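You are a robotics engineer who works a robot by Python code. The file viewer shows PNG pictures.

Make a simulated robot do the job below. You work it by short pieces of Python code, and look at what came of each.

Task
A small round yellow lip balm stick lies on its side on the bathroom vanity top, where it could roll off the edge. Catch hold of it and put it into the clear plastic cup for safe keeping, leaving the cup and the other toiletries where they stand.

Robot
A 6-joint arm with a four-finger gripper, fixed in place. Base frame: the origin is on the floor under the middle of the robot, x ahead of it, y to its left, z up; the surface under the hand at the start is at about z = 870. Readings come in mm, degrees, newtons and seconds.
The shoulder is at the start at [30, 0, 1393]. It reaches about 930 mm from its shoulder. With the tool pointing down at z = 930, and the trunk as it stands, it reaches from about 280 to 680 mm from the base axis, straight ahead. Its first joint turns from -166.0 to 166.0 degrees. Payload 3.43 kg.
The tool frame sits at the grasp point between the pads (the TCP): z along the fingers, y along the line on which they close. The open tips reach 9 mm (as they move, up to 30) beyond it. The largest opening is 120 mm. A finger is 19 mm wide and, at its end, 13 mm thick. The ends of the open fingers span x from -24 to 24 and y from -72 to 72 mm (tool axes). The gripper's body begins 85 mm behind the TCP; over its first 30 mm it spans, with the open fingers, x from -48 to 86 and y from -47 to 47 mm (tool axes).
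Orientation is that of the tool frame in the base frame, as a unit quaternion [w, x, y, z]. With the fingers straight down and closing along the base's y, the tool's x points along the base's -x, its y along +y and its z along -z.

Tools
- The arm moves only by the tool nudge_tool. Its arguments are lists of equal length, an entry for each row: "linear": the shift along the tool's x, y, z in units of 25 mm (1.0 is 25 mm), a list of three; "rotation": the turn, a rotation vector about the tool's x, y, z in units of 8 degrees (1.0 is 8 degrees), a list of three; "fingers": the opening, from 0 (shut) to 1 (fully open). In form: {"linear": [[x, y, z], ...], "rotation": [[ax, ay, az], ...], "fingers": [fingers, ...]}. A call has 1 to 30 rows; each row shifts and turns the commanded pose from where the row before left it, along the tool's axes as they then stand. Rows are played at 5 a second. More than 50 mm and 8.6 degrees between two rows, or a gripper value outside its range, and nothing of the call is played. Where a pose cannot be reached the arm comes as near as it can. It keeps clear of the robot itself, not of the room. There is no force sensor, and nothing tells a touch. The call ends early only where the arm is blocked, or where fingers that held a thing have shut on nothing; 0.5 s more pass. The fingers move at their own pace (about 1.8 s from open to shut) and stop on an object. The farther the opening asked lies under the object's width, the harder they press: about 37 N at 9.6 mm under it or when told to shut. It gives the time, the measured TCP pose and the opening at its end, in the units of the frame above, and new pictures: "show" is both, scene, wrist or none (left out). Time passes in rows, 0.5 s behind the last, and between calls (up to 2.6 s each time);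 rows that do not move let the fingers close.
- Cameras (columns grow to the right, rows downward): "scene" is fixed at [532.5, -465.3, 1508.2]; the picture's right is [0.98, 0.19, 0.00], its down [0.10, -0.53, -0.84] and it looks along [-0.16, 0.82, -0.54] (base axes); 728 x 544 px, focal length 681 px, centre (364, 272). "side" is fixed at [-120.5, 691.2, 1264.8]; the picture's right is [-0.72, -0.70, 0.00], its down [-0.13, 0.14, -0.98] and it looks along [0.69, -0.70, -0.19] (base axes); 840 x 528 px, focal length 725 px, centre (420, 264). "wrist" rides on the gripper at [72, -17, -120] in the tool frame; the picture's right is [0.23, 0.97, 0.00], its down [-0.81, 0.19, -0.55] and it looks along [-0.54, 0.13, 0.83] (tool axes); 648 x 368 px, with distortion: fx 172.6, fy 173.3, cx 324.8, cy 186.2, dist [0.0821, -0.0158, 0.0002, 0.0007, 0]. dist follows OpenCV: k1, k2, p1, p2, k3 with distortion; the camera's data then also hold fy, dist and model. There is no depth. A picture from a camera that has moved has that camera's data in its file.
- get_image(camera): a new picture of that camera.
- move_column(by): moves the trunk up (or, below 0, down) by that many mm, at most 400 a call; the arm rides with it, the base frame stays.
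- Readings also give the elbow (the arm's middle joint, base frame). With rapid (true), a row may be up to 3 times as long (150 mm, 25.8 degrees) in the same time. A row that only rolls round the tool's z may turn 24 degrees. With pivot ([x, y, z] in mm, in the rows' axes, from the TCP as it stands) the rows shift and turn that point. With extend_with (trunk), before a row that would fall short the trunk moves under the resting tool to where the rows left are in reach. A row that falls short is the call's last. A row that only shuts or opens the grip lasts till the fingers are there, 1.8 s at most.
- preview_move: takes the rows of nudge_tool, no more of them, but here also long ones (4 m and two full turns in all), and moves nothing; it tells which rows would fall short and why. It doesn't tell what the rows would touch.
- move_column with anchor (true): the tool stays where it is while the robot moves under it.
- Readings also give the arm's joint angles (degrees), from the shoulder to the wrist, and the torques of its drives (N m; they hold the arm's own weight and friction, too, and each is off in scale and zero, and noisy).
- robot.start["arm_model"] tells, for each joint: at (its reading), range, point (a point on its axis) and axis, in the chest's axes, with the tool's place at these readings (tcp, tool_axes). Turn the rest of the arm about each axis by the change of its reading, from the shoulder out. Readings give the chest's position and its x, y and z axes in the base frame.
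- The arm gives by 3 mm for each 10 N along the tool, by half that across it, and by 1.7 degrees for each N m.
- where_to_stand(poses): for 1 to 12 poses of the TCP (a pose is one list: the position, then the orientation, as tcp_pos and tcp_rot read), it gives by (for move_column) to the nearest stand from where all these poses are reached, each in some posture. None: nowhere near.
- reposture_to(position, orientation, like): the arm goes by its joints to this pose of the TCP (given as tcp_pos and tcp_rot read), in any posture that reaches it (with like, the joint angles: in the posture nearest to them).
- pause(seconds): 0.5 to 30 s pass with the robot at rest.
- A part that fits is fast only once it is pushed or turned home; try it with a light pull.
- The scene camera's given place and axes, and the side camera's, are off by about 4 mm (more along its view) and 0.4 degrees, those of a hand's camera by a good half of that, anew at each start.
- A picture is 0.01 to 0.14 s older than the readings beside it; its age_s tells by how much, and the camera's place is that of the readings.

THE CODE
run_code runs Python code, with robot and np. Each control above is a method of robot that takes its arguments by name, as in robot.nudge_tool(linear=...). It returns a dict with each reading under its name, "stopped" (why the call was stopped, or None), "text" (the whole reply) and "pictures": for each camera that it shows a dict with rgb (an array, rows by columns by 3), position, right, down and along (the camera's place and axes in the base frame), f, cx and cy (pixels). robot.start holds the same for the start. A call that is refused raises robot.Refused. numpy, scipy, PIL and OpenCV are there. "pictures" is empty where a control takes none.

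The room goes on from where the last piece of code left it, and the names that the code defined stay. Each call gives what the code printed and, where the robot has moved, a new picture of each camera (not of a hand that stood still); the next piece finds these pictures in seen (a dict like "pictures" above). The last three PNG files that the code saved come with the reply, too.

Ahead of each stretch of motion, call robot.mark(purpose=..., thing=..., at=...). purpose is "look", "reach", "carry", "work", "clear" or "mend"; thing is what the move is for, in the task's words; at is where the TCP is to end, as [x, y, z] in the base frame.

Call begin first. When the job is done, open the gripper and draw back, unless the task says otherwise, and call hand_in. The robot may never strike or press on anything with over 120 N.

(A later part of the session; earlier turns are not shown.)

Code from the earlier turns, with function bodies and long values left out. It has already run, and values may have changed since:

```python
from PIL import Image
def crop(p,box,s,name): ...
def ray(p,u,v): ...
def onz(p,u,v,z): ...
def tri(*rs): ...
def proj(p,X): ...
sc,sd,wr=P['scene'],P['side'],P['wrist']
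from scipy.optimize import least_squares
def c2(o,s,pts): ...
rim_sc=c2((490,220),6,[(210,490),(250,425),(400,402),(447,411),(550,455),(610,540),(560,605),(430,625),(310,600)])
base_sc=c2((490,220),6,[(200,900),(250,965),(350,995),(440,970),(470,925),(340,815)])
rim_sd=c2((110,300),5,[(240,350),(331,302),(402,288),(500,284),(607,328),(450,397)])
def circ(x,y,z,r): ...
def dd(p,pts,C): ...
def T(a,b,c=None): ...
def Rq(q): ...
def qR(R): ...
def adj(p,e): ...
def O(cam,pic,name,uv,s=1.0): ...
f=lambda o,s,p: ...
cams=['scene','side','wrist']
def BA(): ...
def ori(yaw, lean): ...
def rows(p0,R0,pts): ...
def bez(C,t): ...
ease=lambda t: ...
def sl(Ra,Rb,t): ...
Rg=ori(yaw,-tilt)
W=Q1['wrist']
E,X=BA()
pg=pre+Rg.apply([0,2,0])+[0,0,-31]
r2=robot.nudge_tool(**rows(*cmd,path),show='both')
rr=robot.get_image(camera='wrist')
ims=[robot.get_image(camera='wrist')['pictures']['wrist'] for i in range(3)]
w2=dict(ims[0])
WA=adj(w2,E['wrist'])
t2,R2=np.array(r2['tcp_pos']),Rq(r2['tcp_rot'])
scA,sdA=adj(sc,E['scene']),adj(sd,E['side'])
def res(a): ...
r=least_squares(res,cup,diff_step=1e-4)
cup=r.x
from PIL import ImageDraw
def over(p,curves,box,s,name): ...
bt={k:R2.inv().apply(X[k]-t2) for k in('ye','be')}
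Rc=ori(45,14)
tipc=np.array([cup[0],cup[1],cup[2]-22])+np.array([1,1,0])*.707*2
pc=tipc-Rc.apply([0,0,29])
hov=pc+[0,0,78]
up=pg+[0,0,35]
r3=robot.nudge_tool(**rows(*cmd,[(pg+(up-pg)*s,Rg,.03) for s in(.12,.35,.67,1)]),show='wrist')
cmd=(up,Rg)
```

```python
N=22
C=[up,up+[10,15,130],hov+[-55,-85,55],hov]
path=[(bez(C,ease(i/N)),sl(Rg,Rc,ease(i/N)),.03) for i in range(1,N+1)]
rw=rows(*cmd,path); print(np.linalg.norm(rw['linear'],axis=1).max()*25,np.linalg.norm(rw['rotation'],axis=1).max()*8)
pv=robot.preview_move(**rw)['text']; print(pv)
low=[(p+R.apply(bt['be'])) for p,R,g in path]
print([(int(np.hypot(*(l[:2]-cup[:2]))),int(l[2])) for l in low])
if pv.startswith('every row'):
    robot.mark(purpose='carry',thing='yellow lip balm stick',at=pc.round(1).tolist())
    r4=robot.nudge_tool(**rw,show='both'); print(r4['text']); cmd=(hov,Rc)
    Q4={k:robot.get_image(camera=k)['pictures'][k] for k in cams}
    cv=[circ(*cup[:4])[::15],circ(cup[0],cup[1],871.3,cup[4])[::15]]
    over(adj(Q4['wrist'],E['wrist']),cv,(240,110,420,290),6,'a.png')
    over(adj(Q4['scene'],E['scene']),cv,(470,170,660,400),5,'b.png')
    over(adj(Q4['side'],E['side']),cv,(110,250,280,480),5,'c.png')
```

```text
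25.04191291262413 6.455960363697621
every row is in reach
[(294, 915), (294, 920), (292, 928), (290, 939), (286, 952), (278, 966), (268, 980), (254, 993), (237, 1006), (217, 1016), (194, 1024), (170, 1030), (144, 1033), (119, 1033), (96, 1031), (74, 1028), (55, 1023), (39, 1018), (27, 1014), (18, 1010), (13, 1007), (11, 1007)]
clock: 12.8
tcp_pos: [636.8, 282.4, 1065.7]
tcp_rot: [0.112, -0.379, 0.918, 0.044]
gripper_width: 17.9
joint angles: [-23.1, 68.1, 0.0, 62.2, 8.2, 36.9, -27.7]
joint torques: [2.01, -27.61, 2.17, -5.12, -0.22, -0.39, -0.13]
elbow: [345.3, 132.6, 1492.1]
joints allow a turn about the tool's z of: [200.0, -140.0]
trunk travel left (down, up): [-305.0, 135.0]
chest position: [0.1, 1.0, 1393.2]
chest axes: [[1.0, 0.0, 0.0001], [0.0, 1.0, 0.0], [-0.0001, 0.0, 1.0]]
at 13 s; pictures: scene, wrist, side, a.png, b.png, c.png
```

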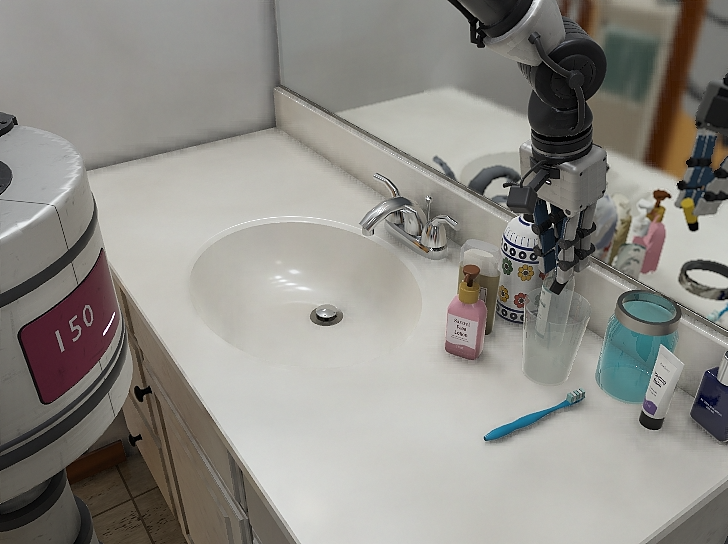

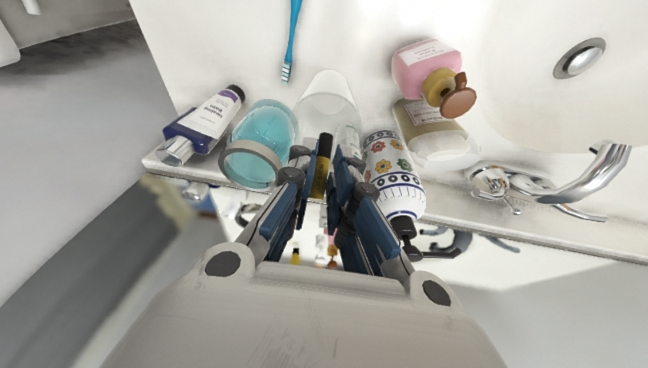

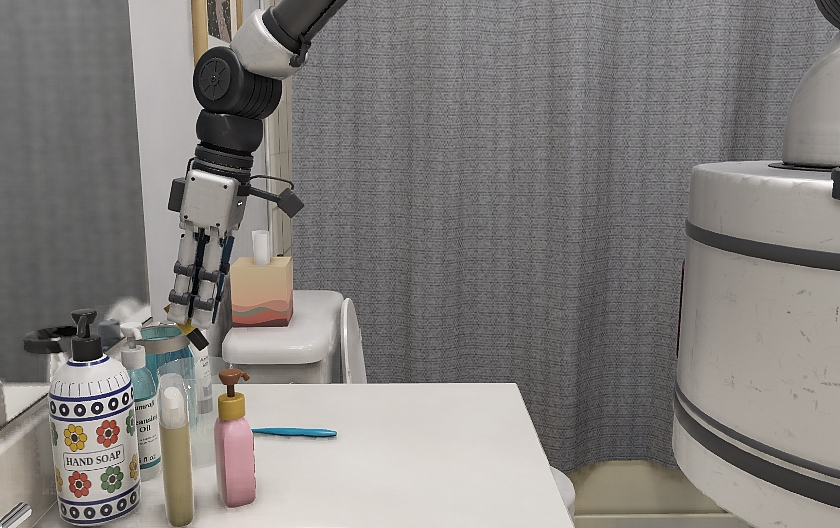

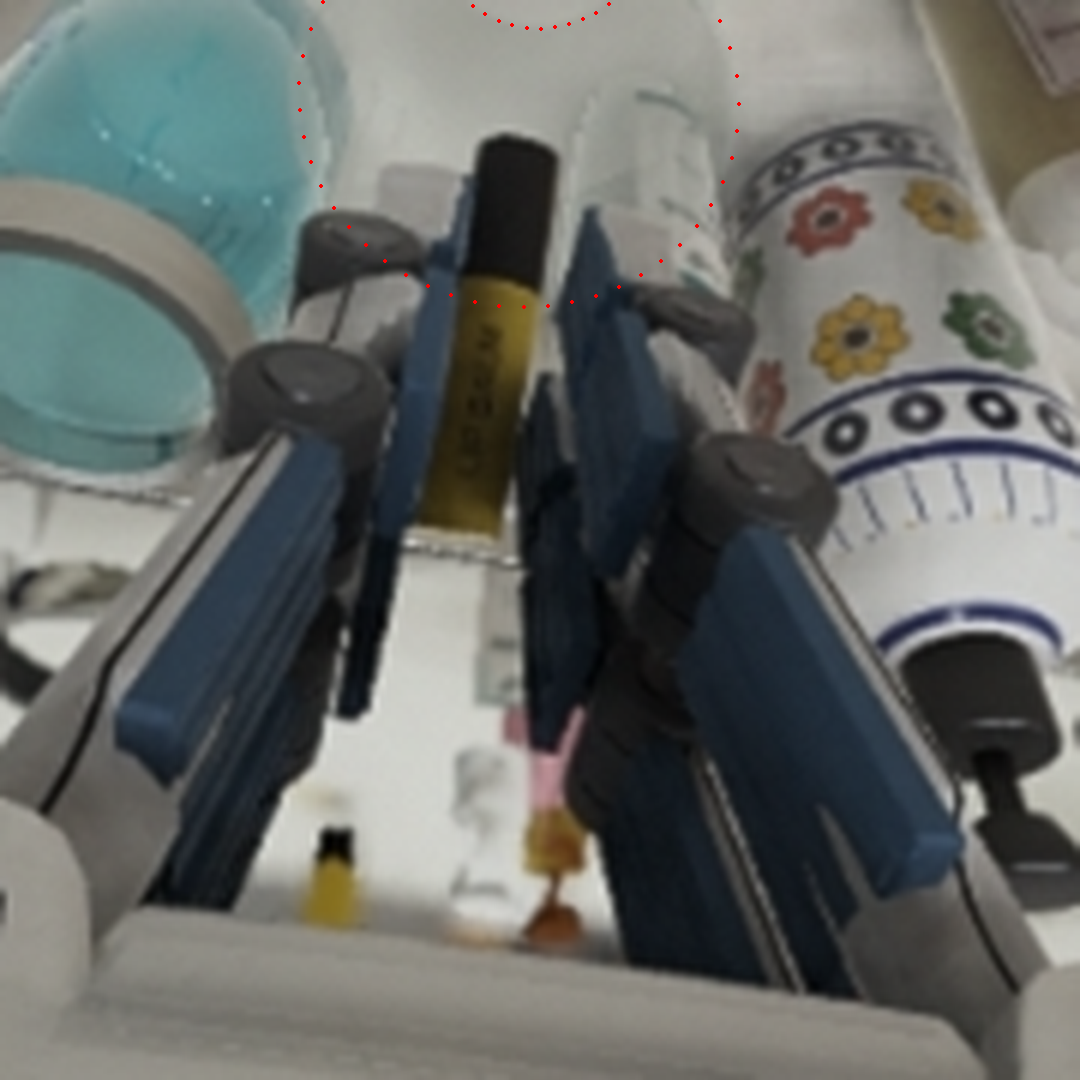

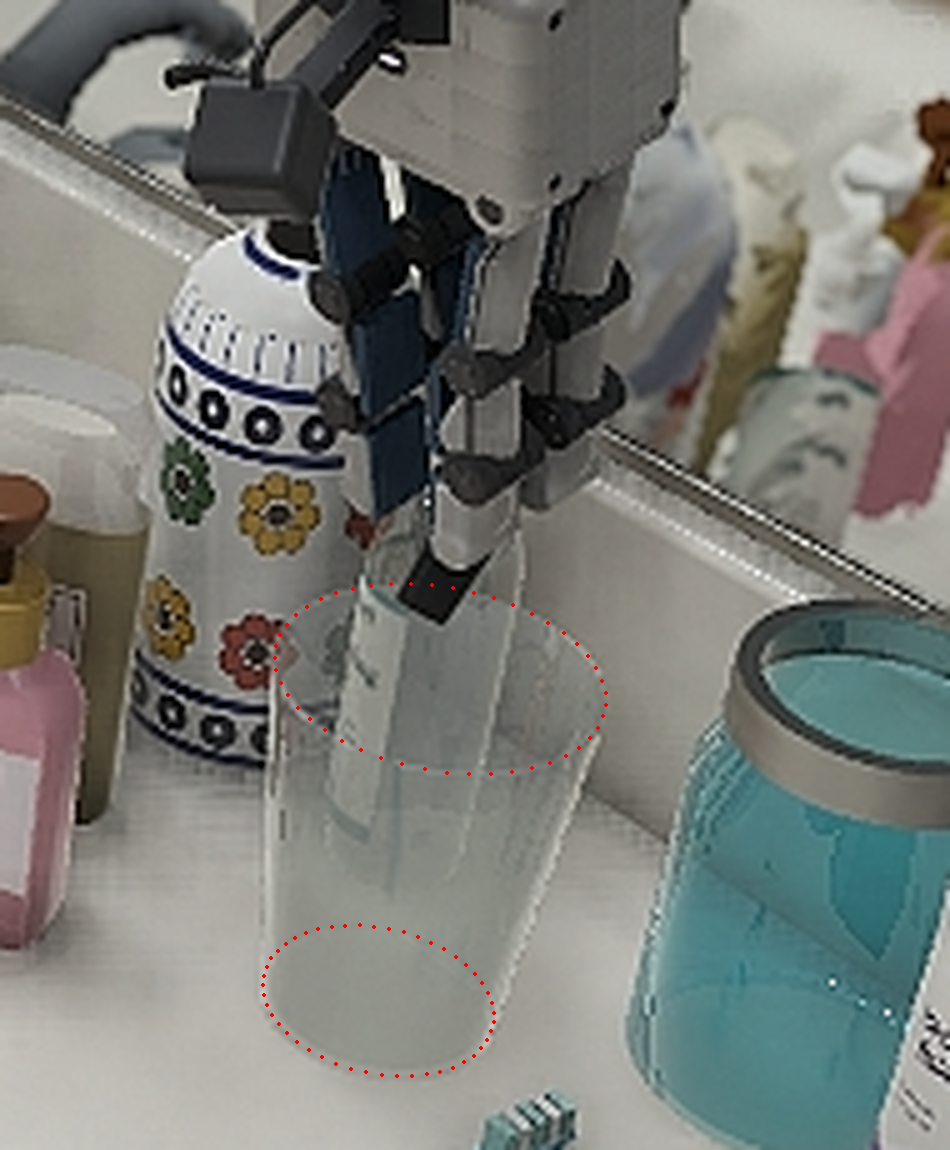

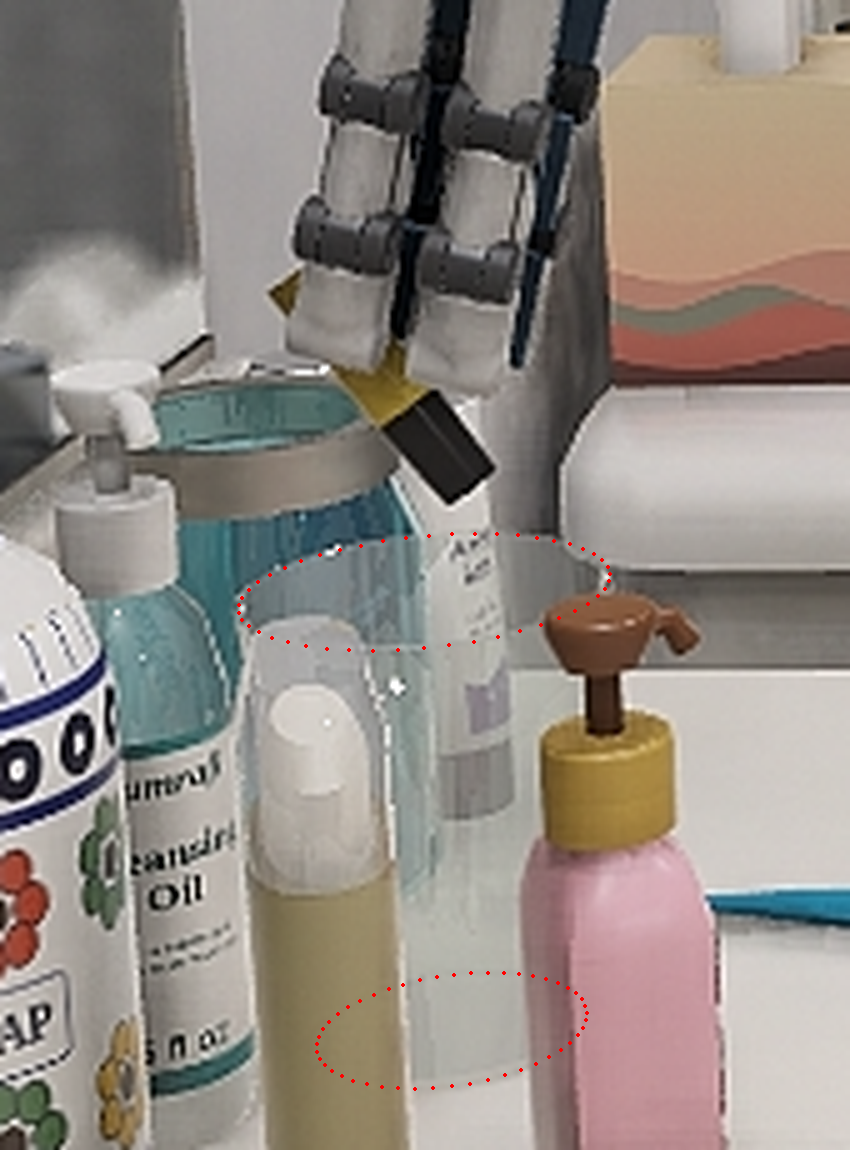

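```python
t4,R4=np.array(r4['tcp_pos']),Rq(r4['tcp_rot'])
pts=np.array([t4+R4.apply([23.5*sx,9*sy,29]) for sx in(1,-1) for sy in(1,-1)]+[t4+R4.apply(bt['be']+[0,1,0])])
ims=[robot.get_image(camera='wrist')['pictures']['wrist'] for i in range(3)]
w4=dict(ims[0]); m=np.mean([i['rgb'] for i in ims],0); w4['rgb']=np.clip((m-90)*2,0,255).astype(np.uint8)
over(adj(w4,E['wrist']),cv+[pts],(270,55,390,195),8,'a.png')
over(adj(Q4['scene'],E['scene']),cv+[pts],(510,230,610,340),8,'b.png')
over(adj(Q4['side'],E['side']),cv+[pts],(140,280,250,390),8,'c.png')
print(t4-hov,np.degrees((Rc.inv()*R4).as_rotvec()),t4+R4.apply([0,0,29]),cup)
```

```text
[-2.14550812 -1.11339805 -0.68781714] [0.26733206 0.1855349  0.10024159] [ 641.79190184  287.20066344 1037.53913093] [642.49238189 287.06027183 982.24924108  41.77405969  31.24542147]
at 13 s; pictures: a.png, b.png, c.png
```

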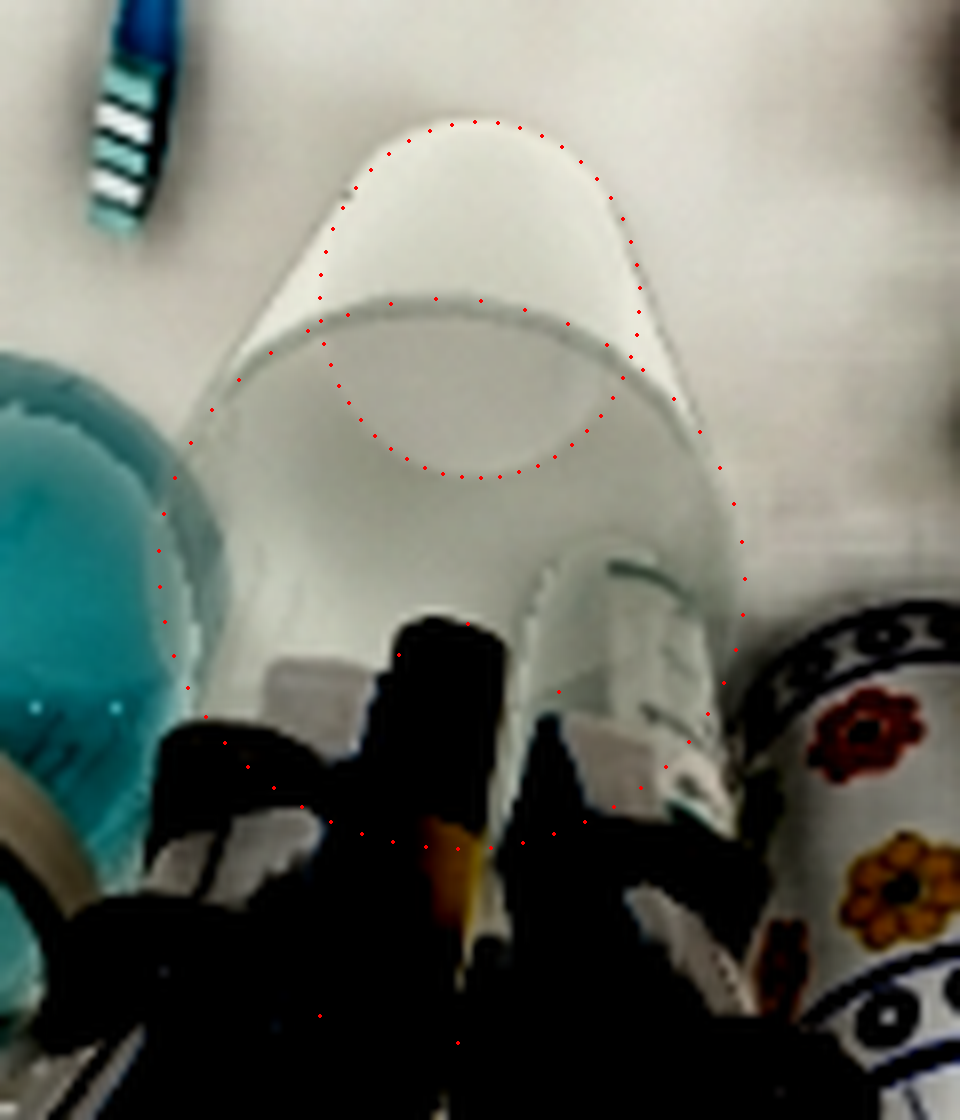

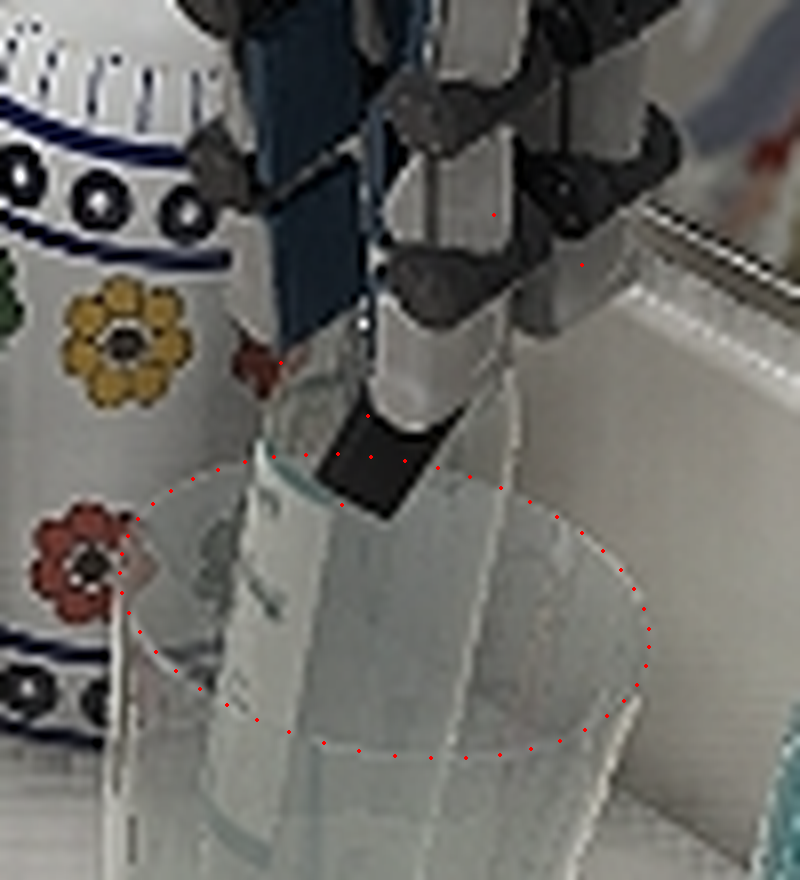

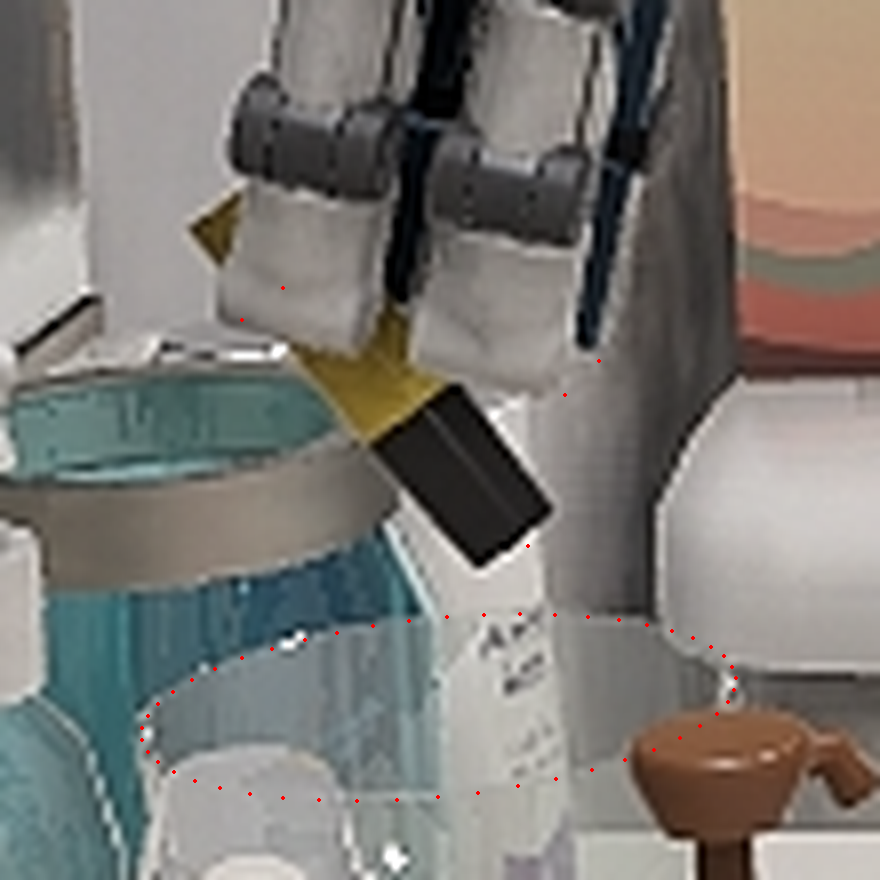

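```python
pc=hov+[0.7,0.7,-73]
robot.mark(purpose='carry',thing='yellow lip balm stick',at=pc.round(1).tolist())
N=8
r5=robot.nudge_tool(**rows(*cmd,[(hov+(pc-hov)*ease(i/N),Rc,.03) for i in range(1,N+1)])); print(r5['text']); cmd=(pc,Rc)
Q5={k:robot.get_image(camera=k)['pictures'][k] for k in cams}
over(adj(Q5['wrist'],E['wrist']),cv,(240,60,420,240),6,'a.png')
over(adj(Q5['scene'],E['scene']),cv,(490,220,650,400),6,'b.png')
over(adj(Q5['side'],E['side']),cv,(110,280,280,480),5,'c.png')
```

```text
clock: 14.8
tcp_pos: [639.7, 287.2, 994.8]
tcp_rot: [0.112, -0.378, 0.918, 0.044]
gripper_width: 17.9
joint angles: [-23.4, 77.8, 0.0, 55.5, 8.8, 33.9, -28.1]
joint torques: [2.48, -28.63, 2.16, -4.04, -0.08, -0.39, -0.32]
elbow: [354.7, 141.9, 1432.7]
joints allow a turn about the tool's z of: [200.0, -140.0]
trunk travel left (down, up): [-305.0, 135.0]
chest position: [0.2, 1.1, 1393.2]
chest axes: [[1.0, 0.0, 0.0001], [0.0, 1.0, -0.0001], [-0.0001, 0.0001, 1.0]]
at 15 s; pictures: scene, wrist, side, a.png, b.png, c.png
```

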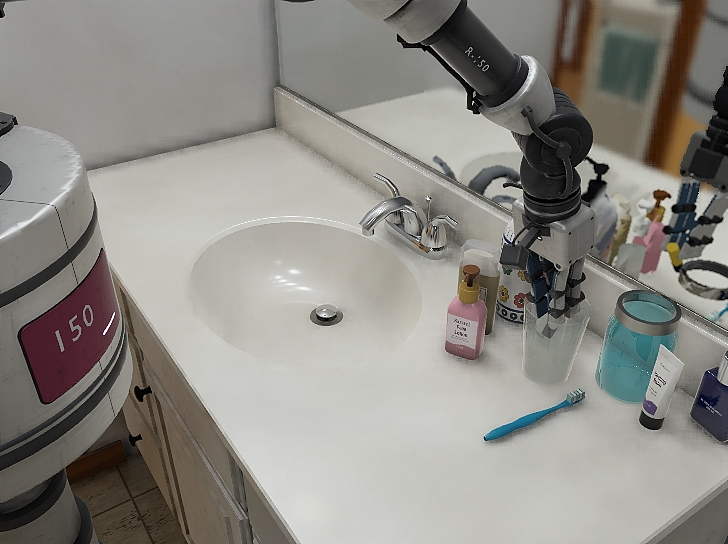

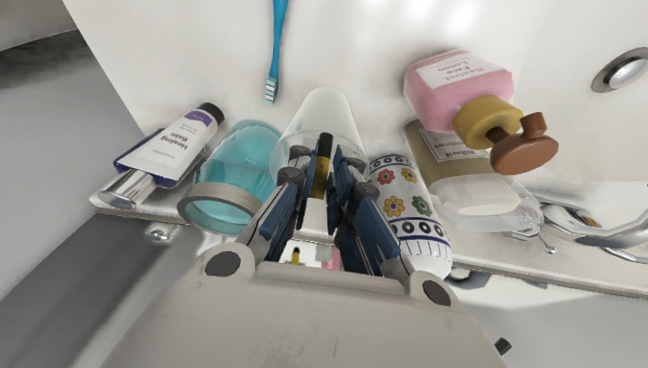

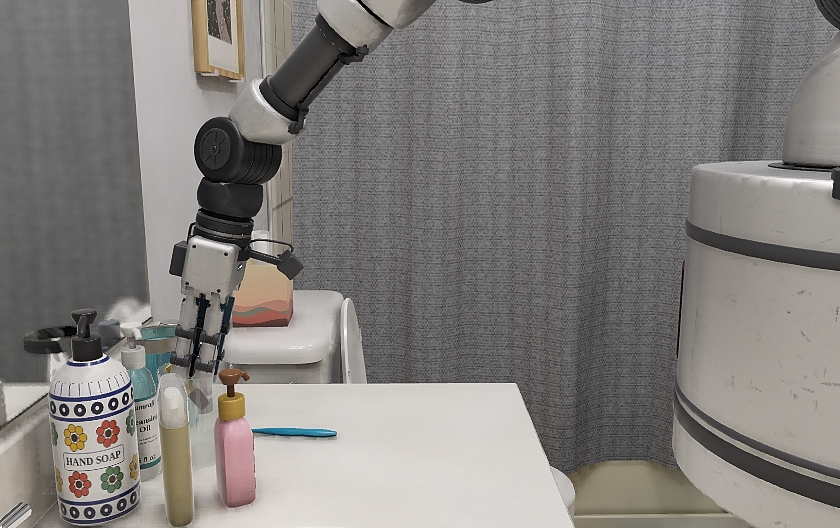

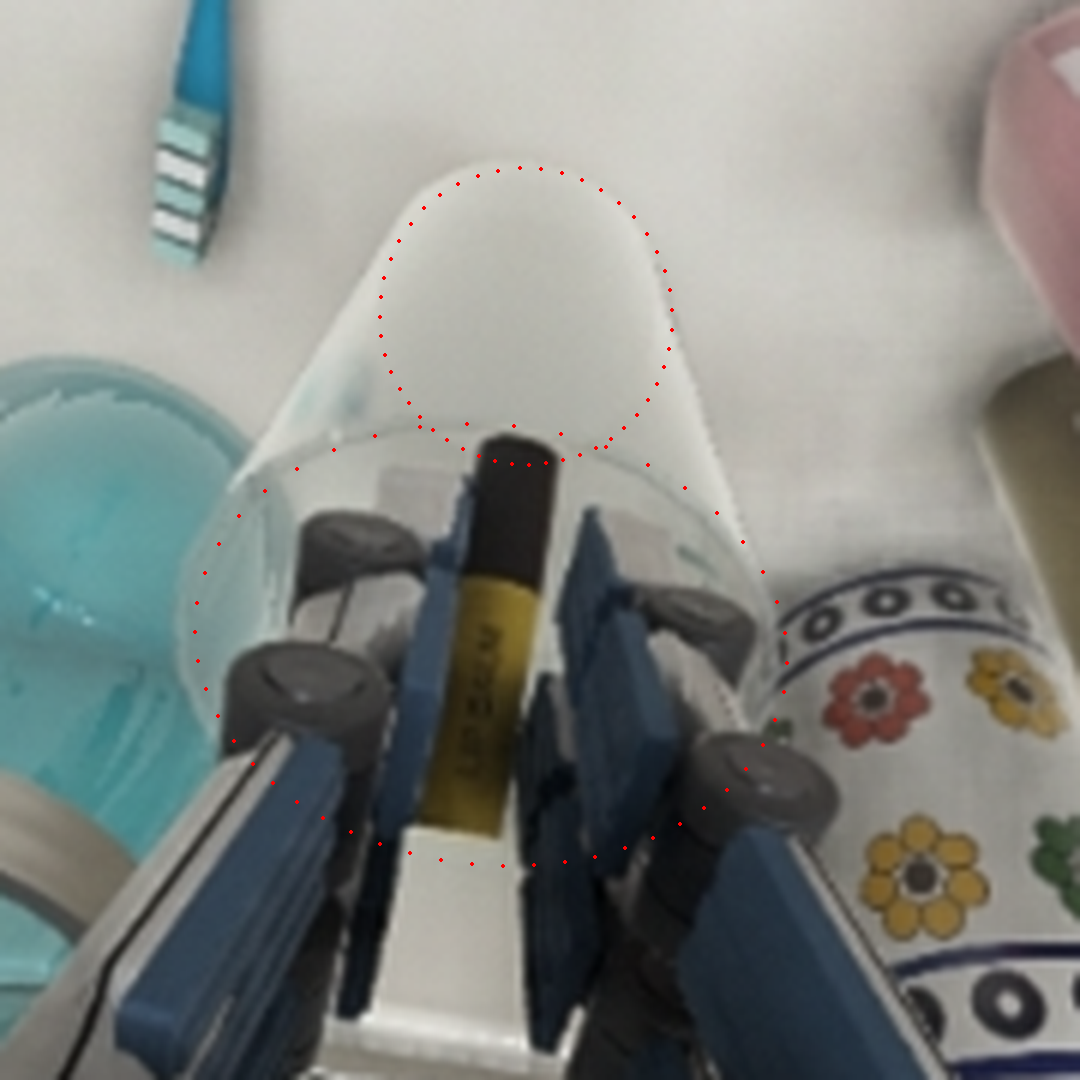

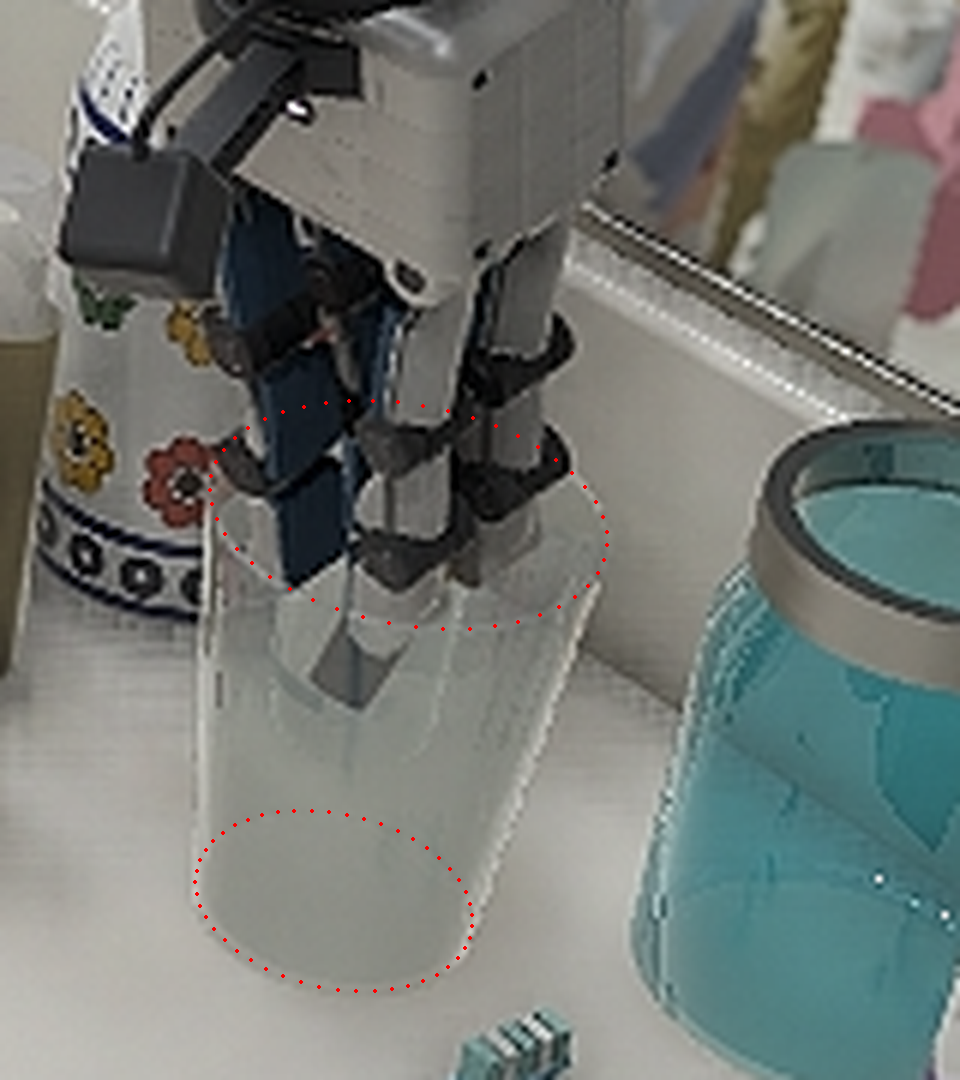

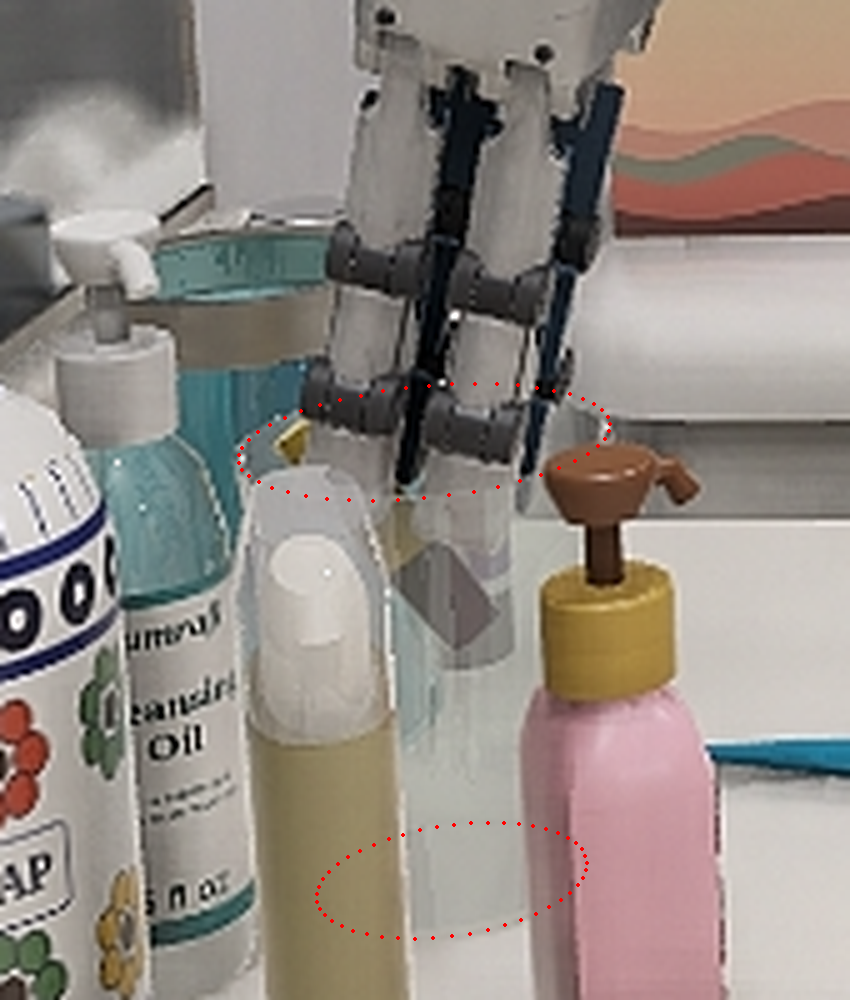

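```python
end=pc+[-70,-70,170]
robot.mark(purpose='clear',thing='yellow lip balm stick',at=end.round(1).tolist())
r6=robot.nudge_tool(linear=[[0,0,0]],rotation=[[0,0,0]],fingers=[0.205]); print(r6['text'])
Q6={k:robot.get_image(camera=k)['pictures'][k] for k in cams}
over(adj(Q6['scene'],E['scene']),cv,(490,220,650,400),6,'b.png')
```

```text
clock: 15.4
tcp_pos: [640.0, 286.7, 994.9]
tcp_rot: [0.112, -0.381, 0.916, 0.046]
gripper_width: 24.1
joint angles: [-23.3, 77.8, 0.0, 55.5, 9.0, 34.0, -28.9]
joint torques: [2.34, -28.55, 2.16, -4.66, -0.15, -0.28, -0.18]
elbow: [357.3, 142.3, 1432.4]
joints allow a turn about the tool's z of: [200.0, -140.0]
trunk travel left (down, up): [-305.0, 135.0]
chest position: [0.3, 1.0, 1393.2]
chest axes: [[1.0, 0.0, 0.0], [0.0, 1.0, 0.0], [0.0, 0.0, 1.0]]
at 16 s; pictures: scene, wrist, side, b.png
```

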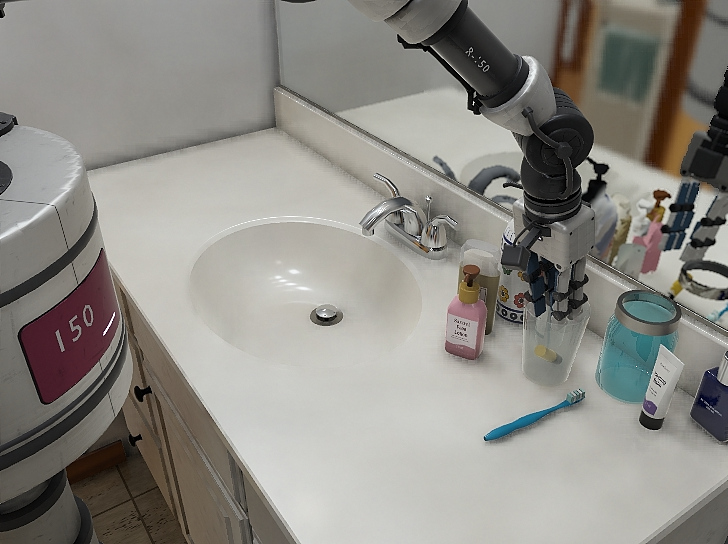

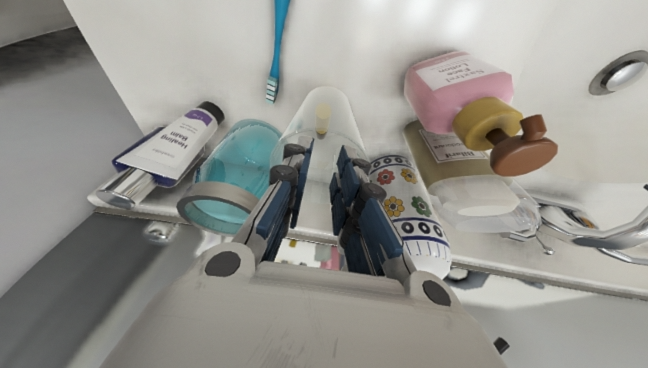

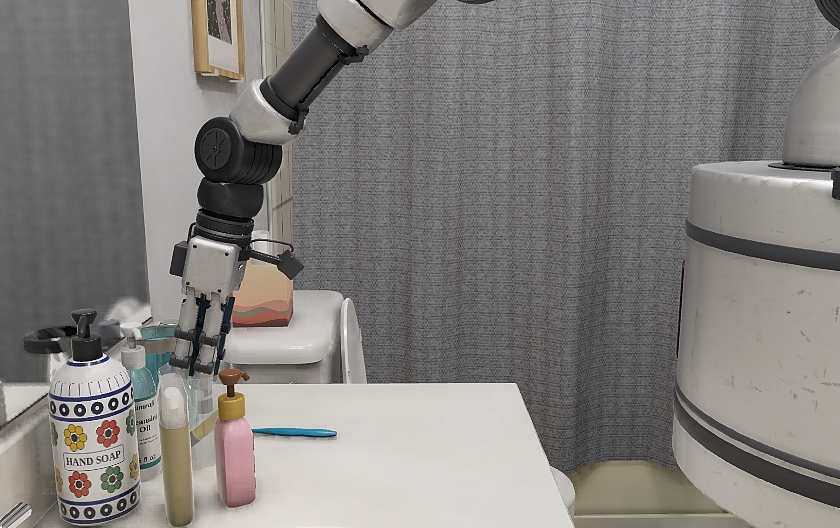

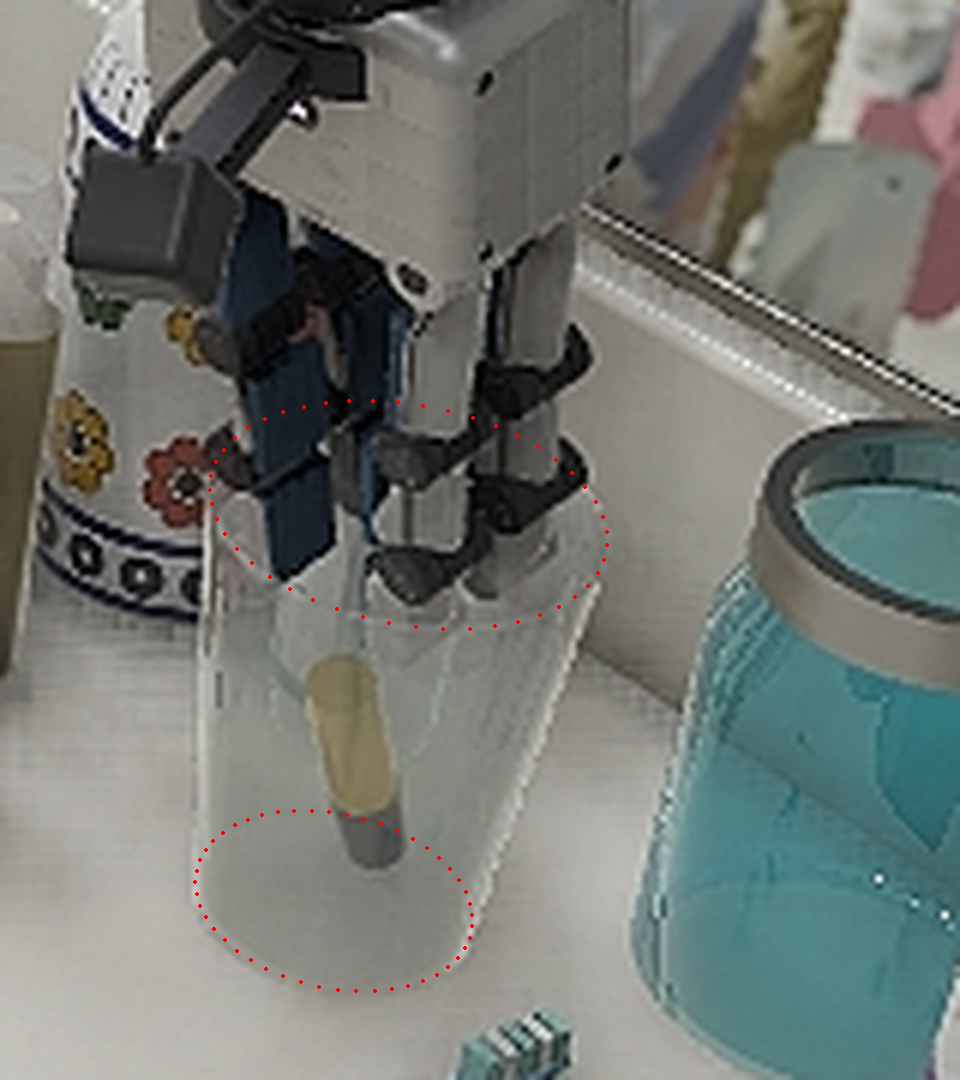

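```python
N=16
C=[pc,pc+[0,0,90],pc+[-15,-15,150],end]
path=[];g=.205
for i in range(1,N+1):
    p=bez(C,ease(i/N))
    if p[2]>1085: g=min(1,g+.1)
    path.append((p,Rc,g))
rw=rows(*cmd,path); pv=robot.preview_move(**rw)['text']; print(pv)
if pv.startswith('every row'):
    robot.mark(purpose='clear',thing='yellow lip balm stick',at=end.round(1).tolist())
    r7=robot.nudge_tool(**rw); print(r7['text']); cmd=(end,Rc)
    Q7={k:robot.get_image(camera=k)['pictures'][k] for k in cams}
    over(adj(Q7['scene'],E['scene']),cv,(490,220,650,400),6,'b.png')
    both=np.hstack([sc['rgb'][160:450,430:728],Q7['scene']['rgb'][160:450,430:728]])
    Image.fromarray(both).resize((1490,725),Image.LANCZOS).save('a.png')
```

```text
every row is in reach
clock: 19.3
tcp_pos: [569.1, 213.1, 1164.6]
tcp_rot: [0.112, -0.381, 0.917, 0.047]
gripper_width: 119.5
joint angles: [-19.0, 44.8, 0.0, 92.1, 12.1, 31.2, -35.9]
joint torques: [2.2, -22.88, 2.09, -4.71, -0.24, -0.18, -0.21]
elbow: [286.6, 88.6, 1618.7]
joints allow a turn about the tool's z of: [200.0, -130.0]
trunk travel left (down, up): [-305.0, 135.0]
chest position: [0.2, 1.0, 1393.2]
chest axes: [[1.0, 0.0, 0.0001], [0.0, 1.0, 0.0], [-0.0001, 0.0, 1.0]]
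at 19 s; pictures: scene, wrist, side, b.png, a.png
```

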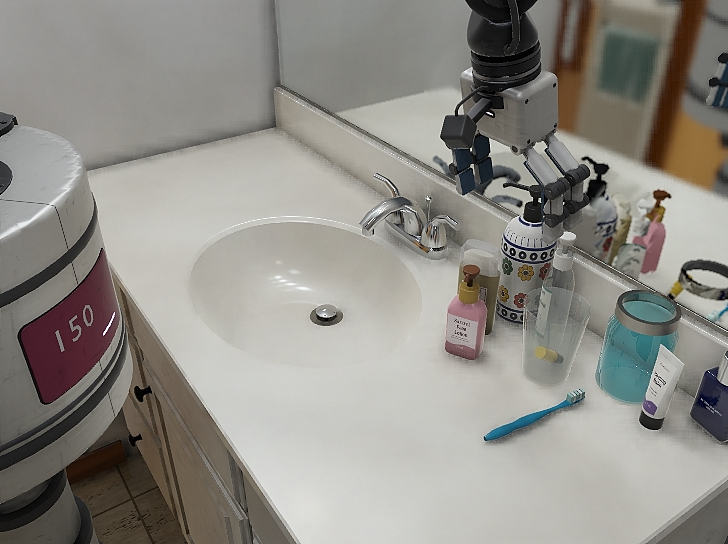

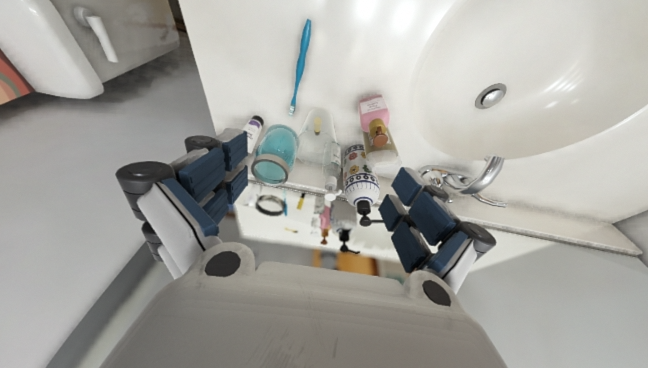

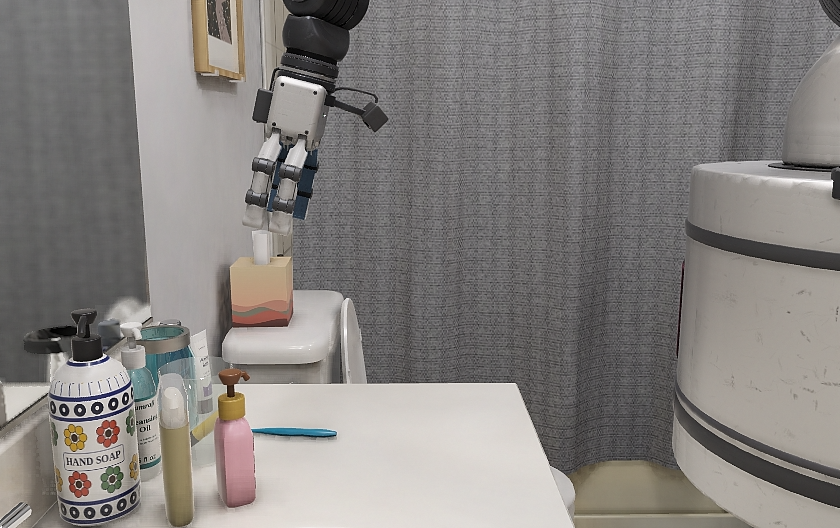

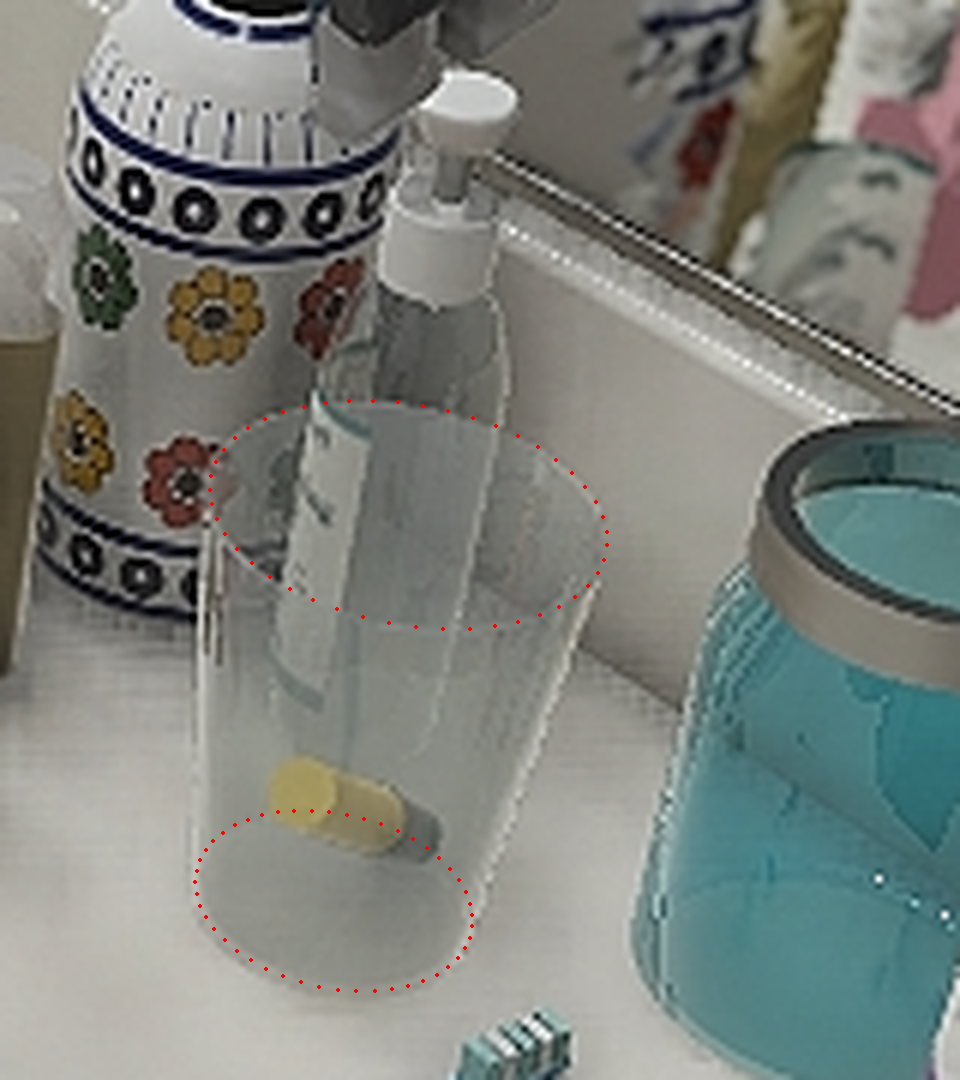

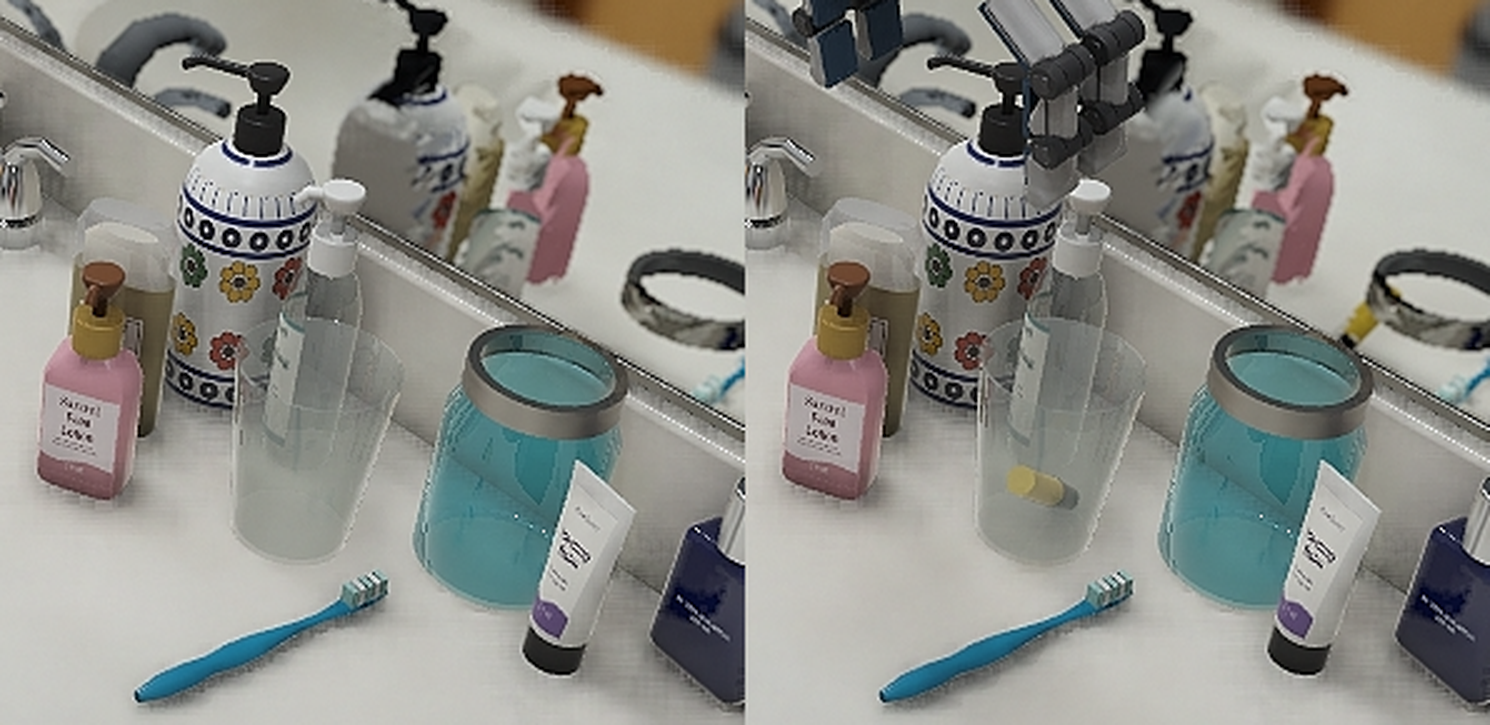

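Request:
hand_in()

```text
Handed in.
```

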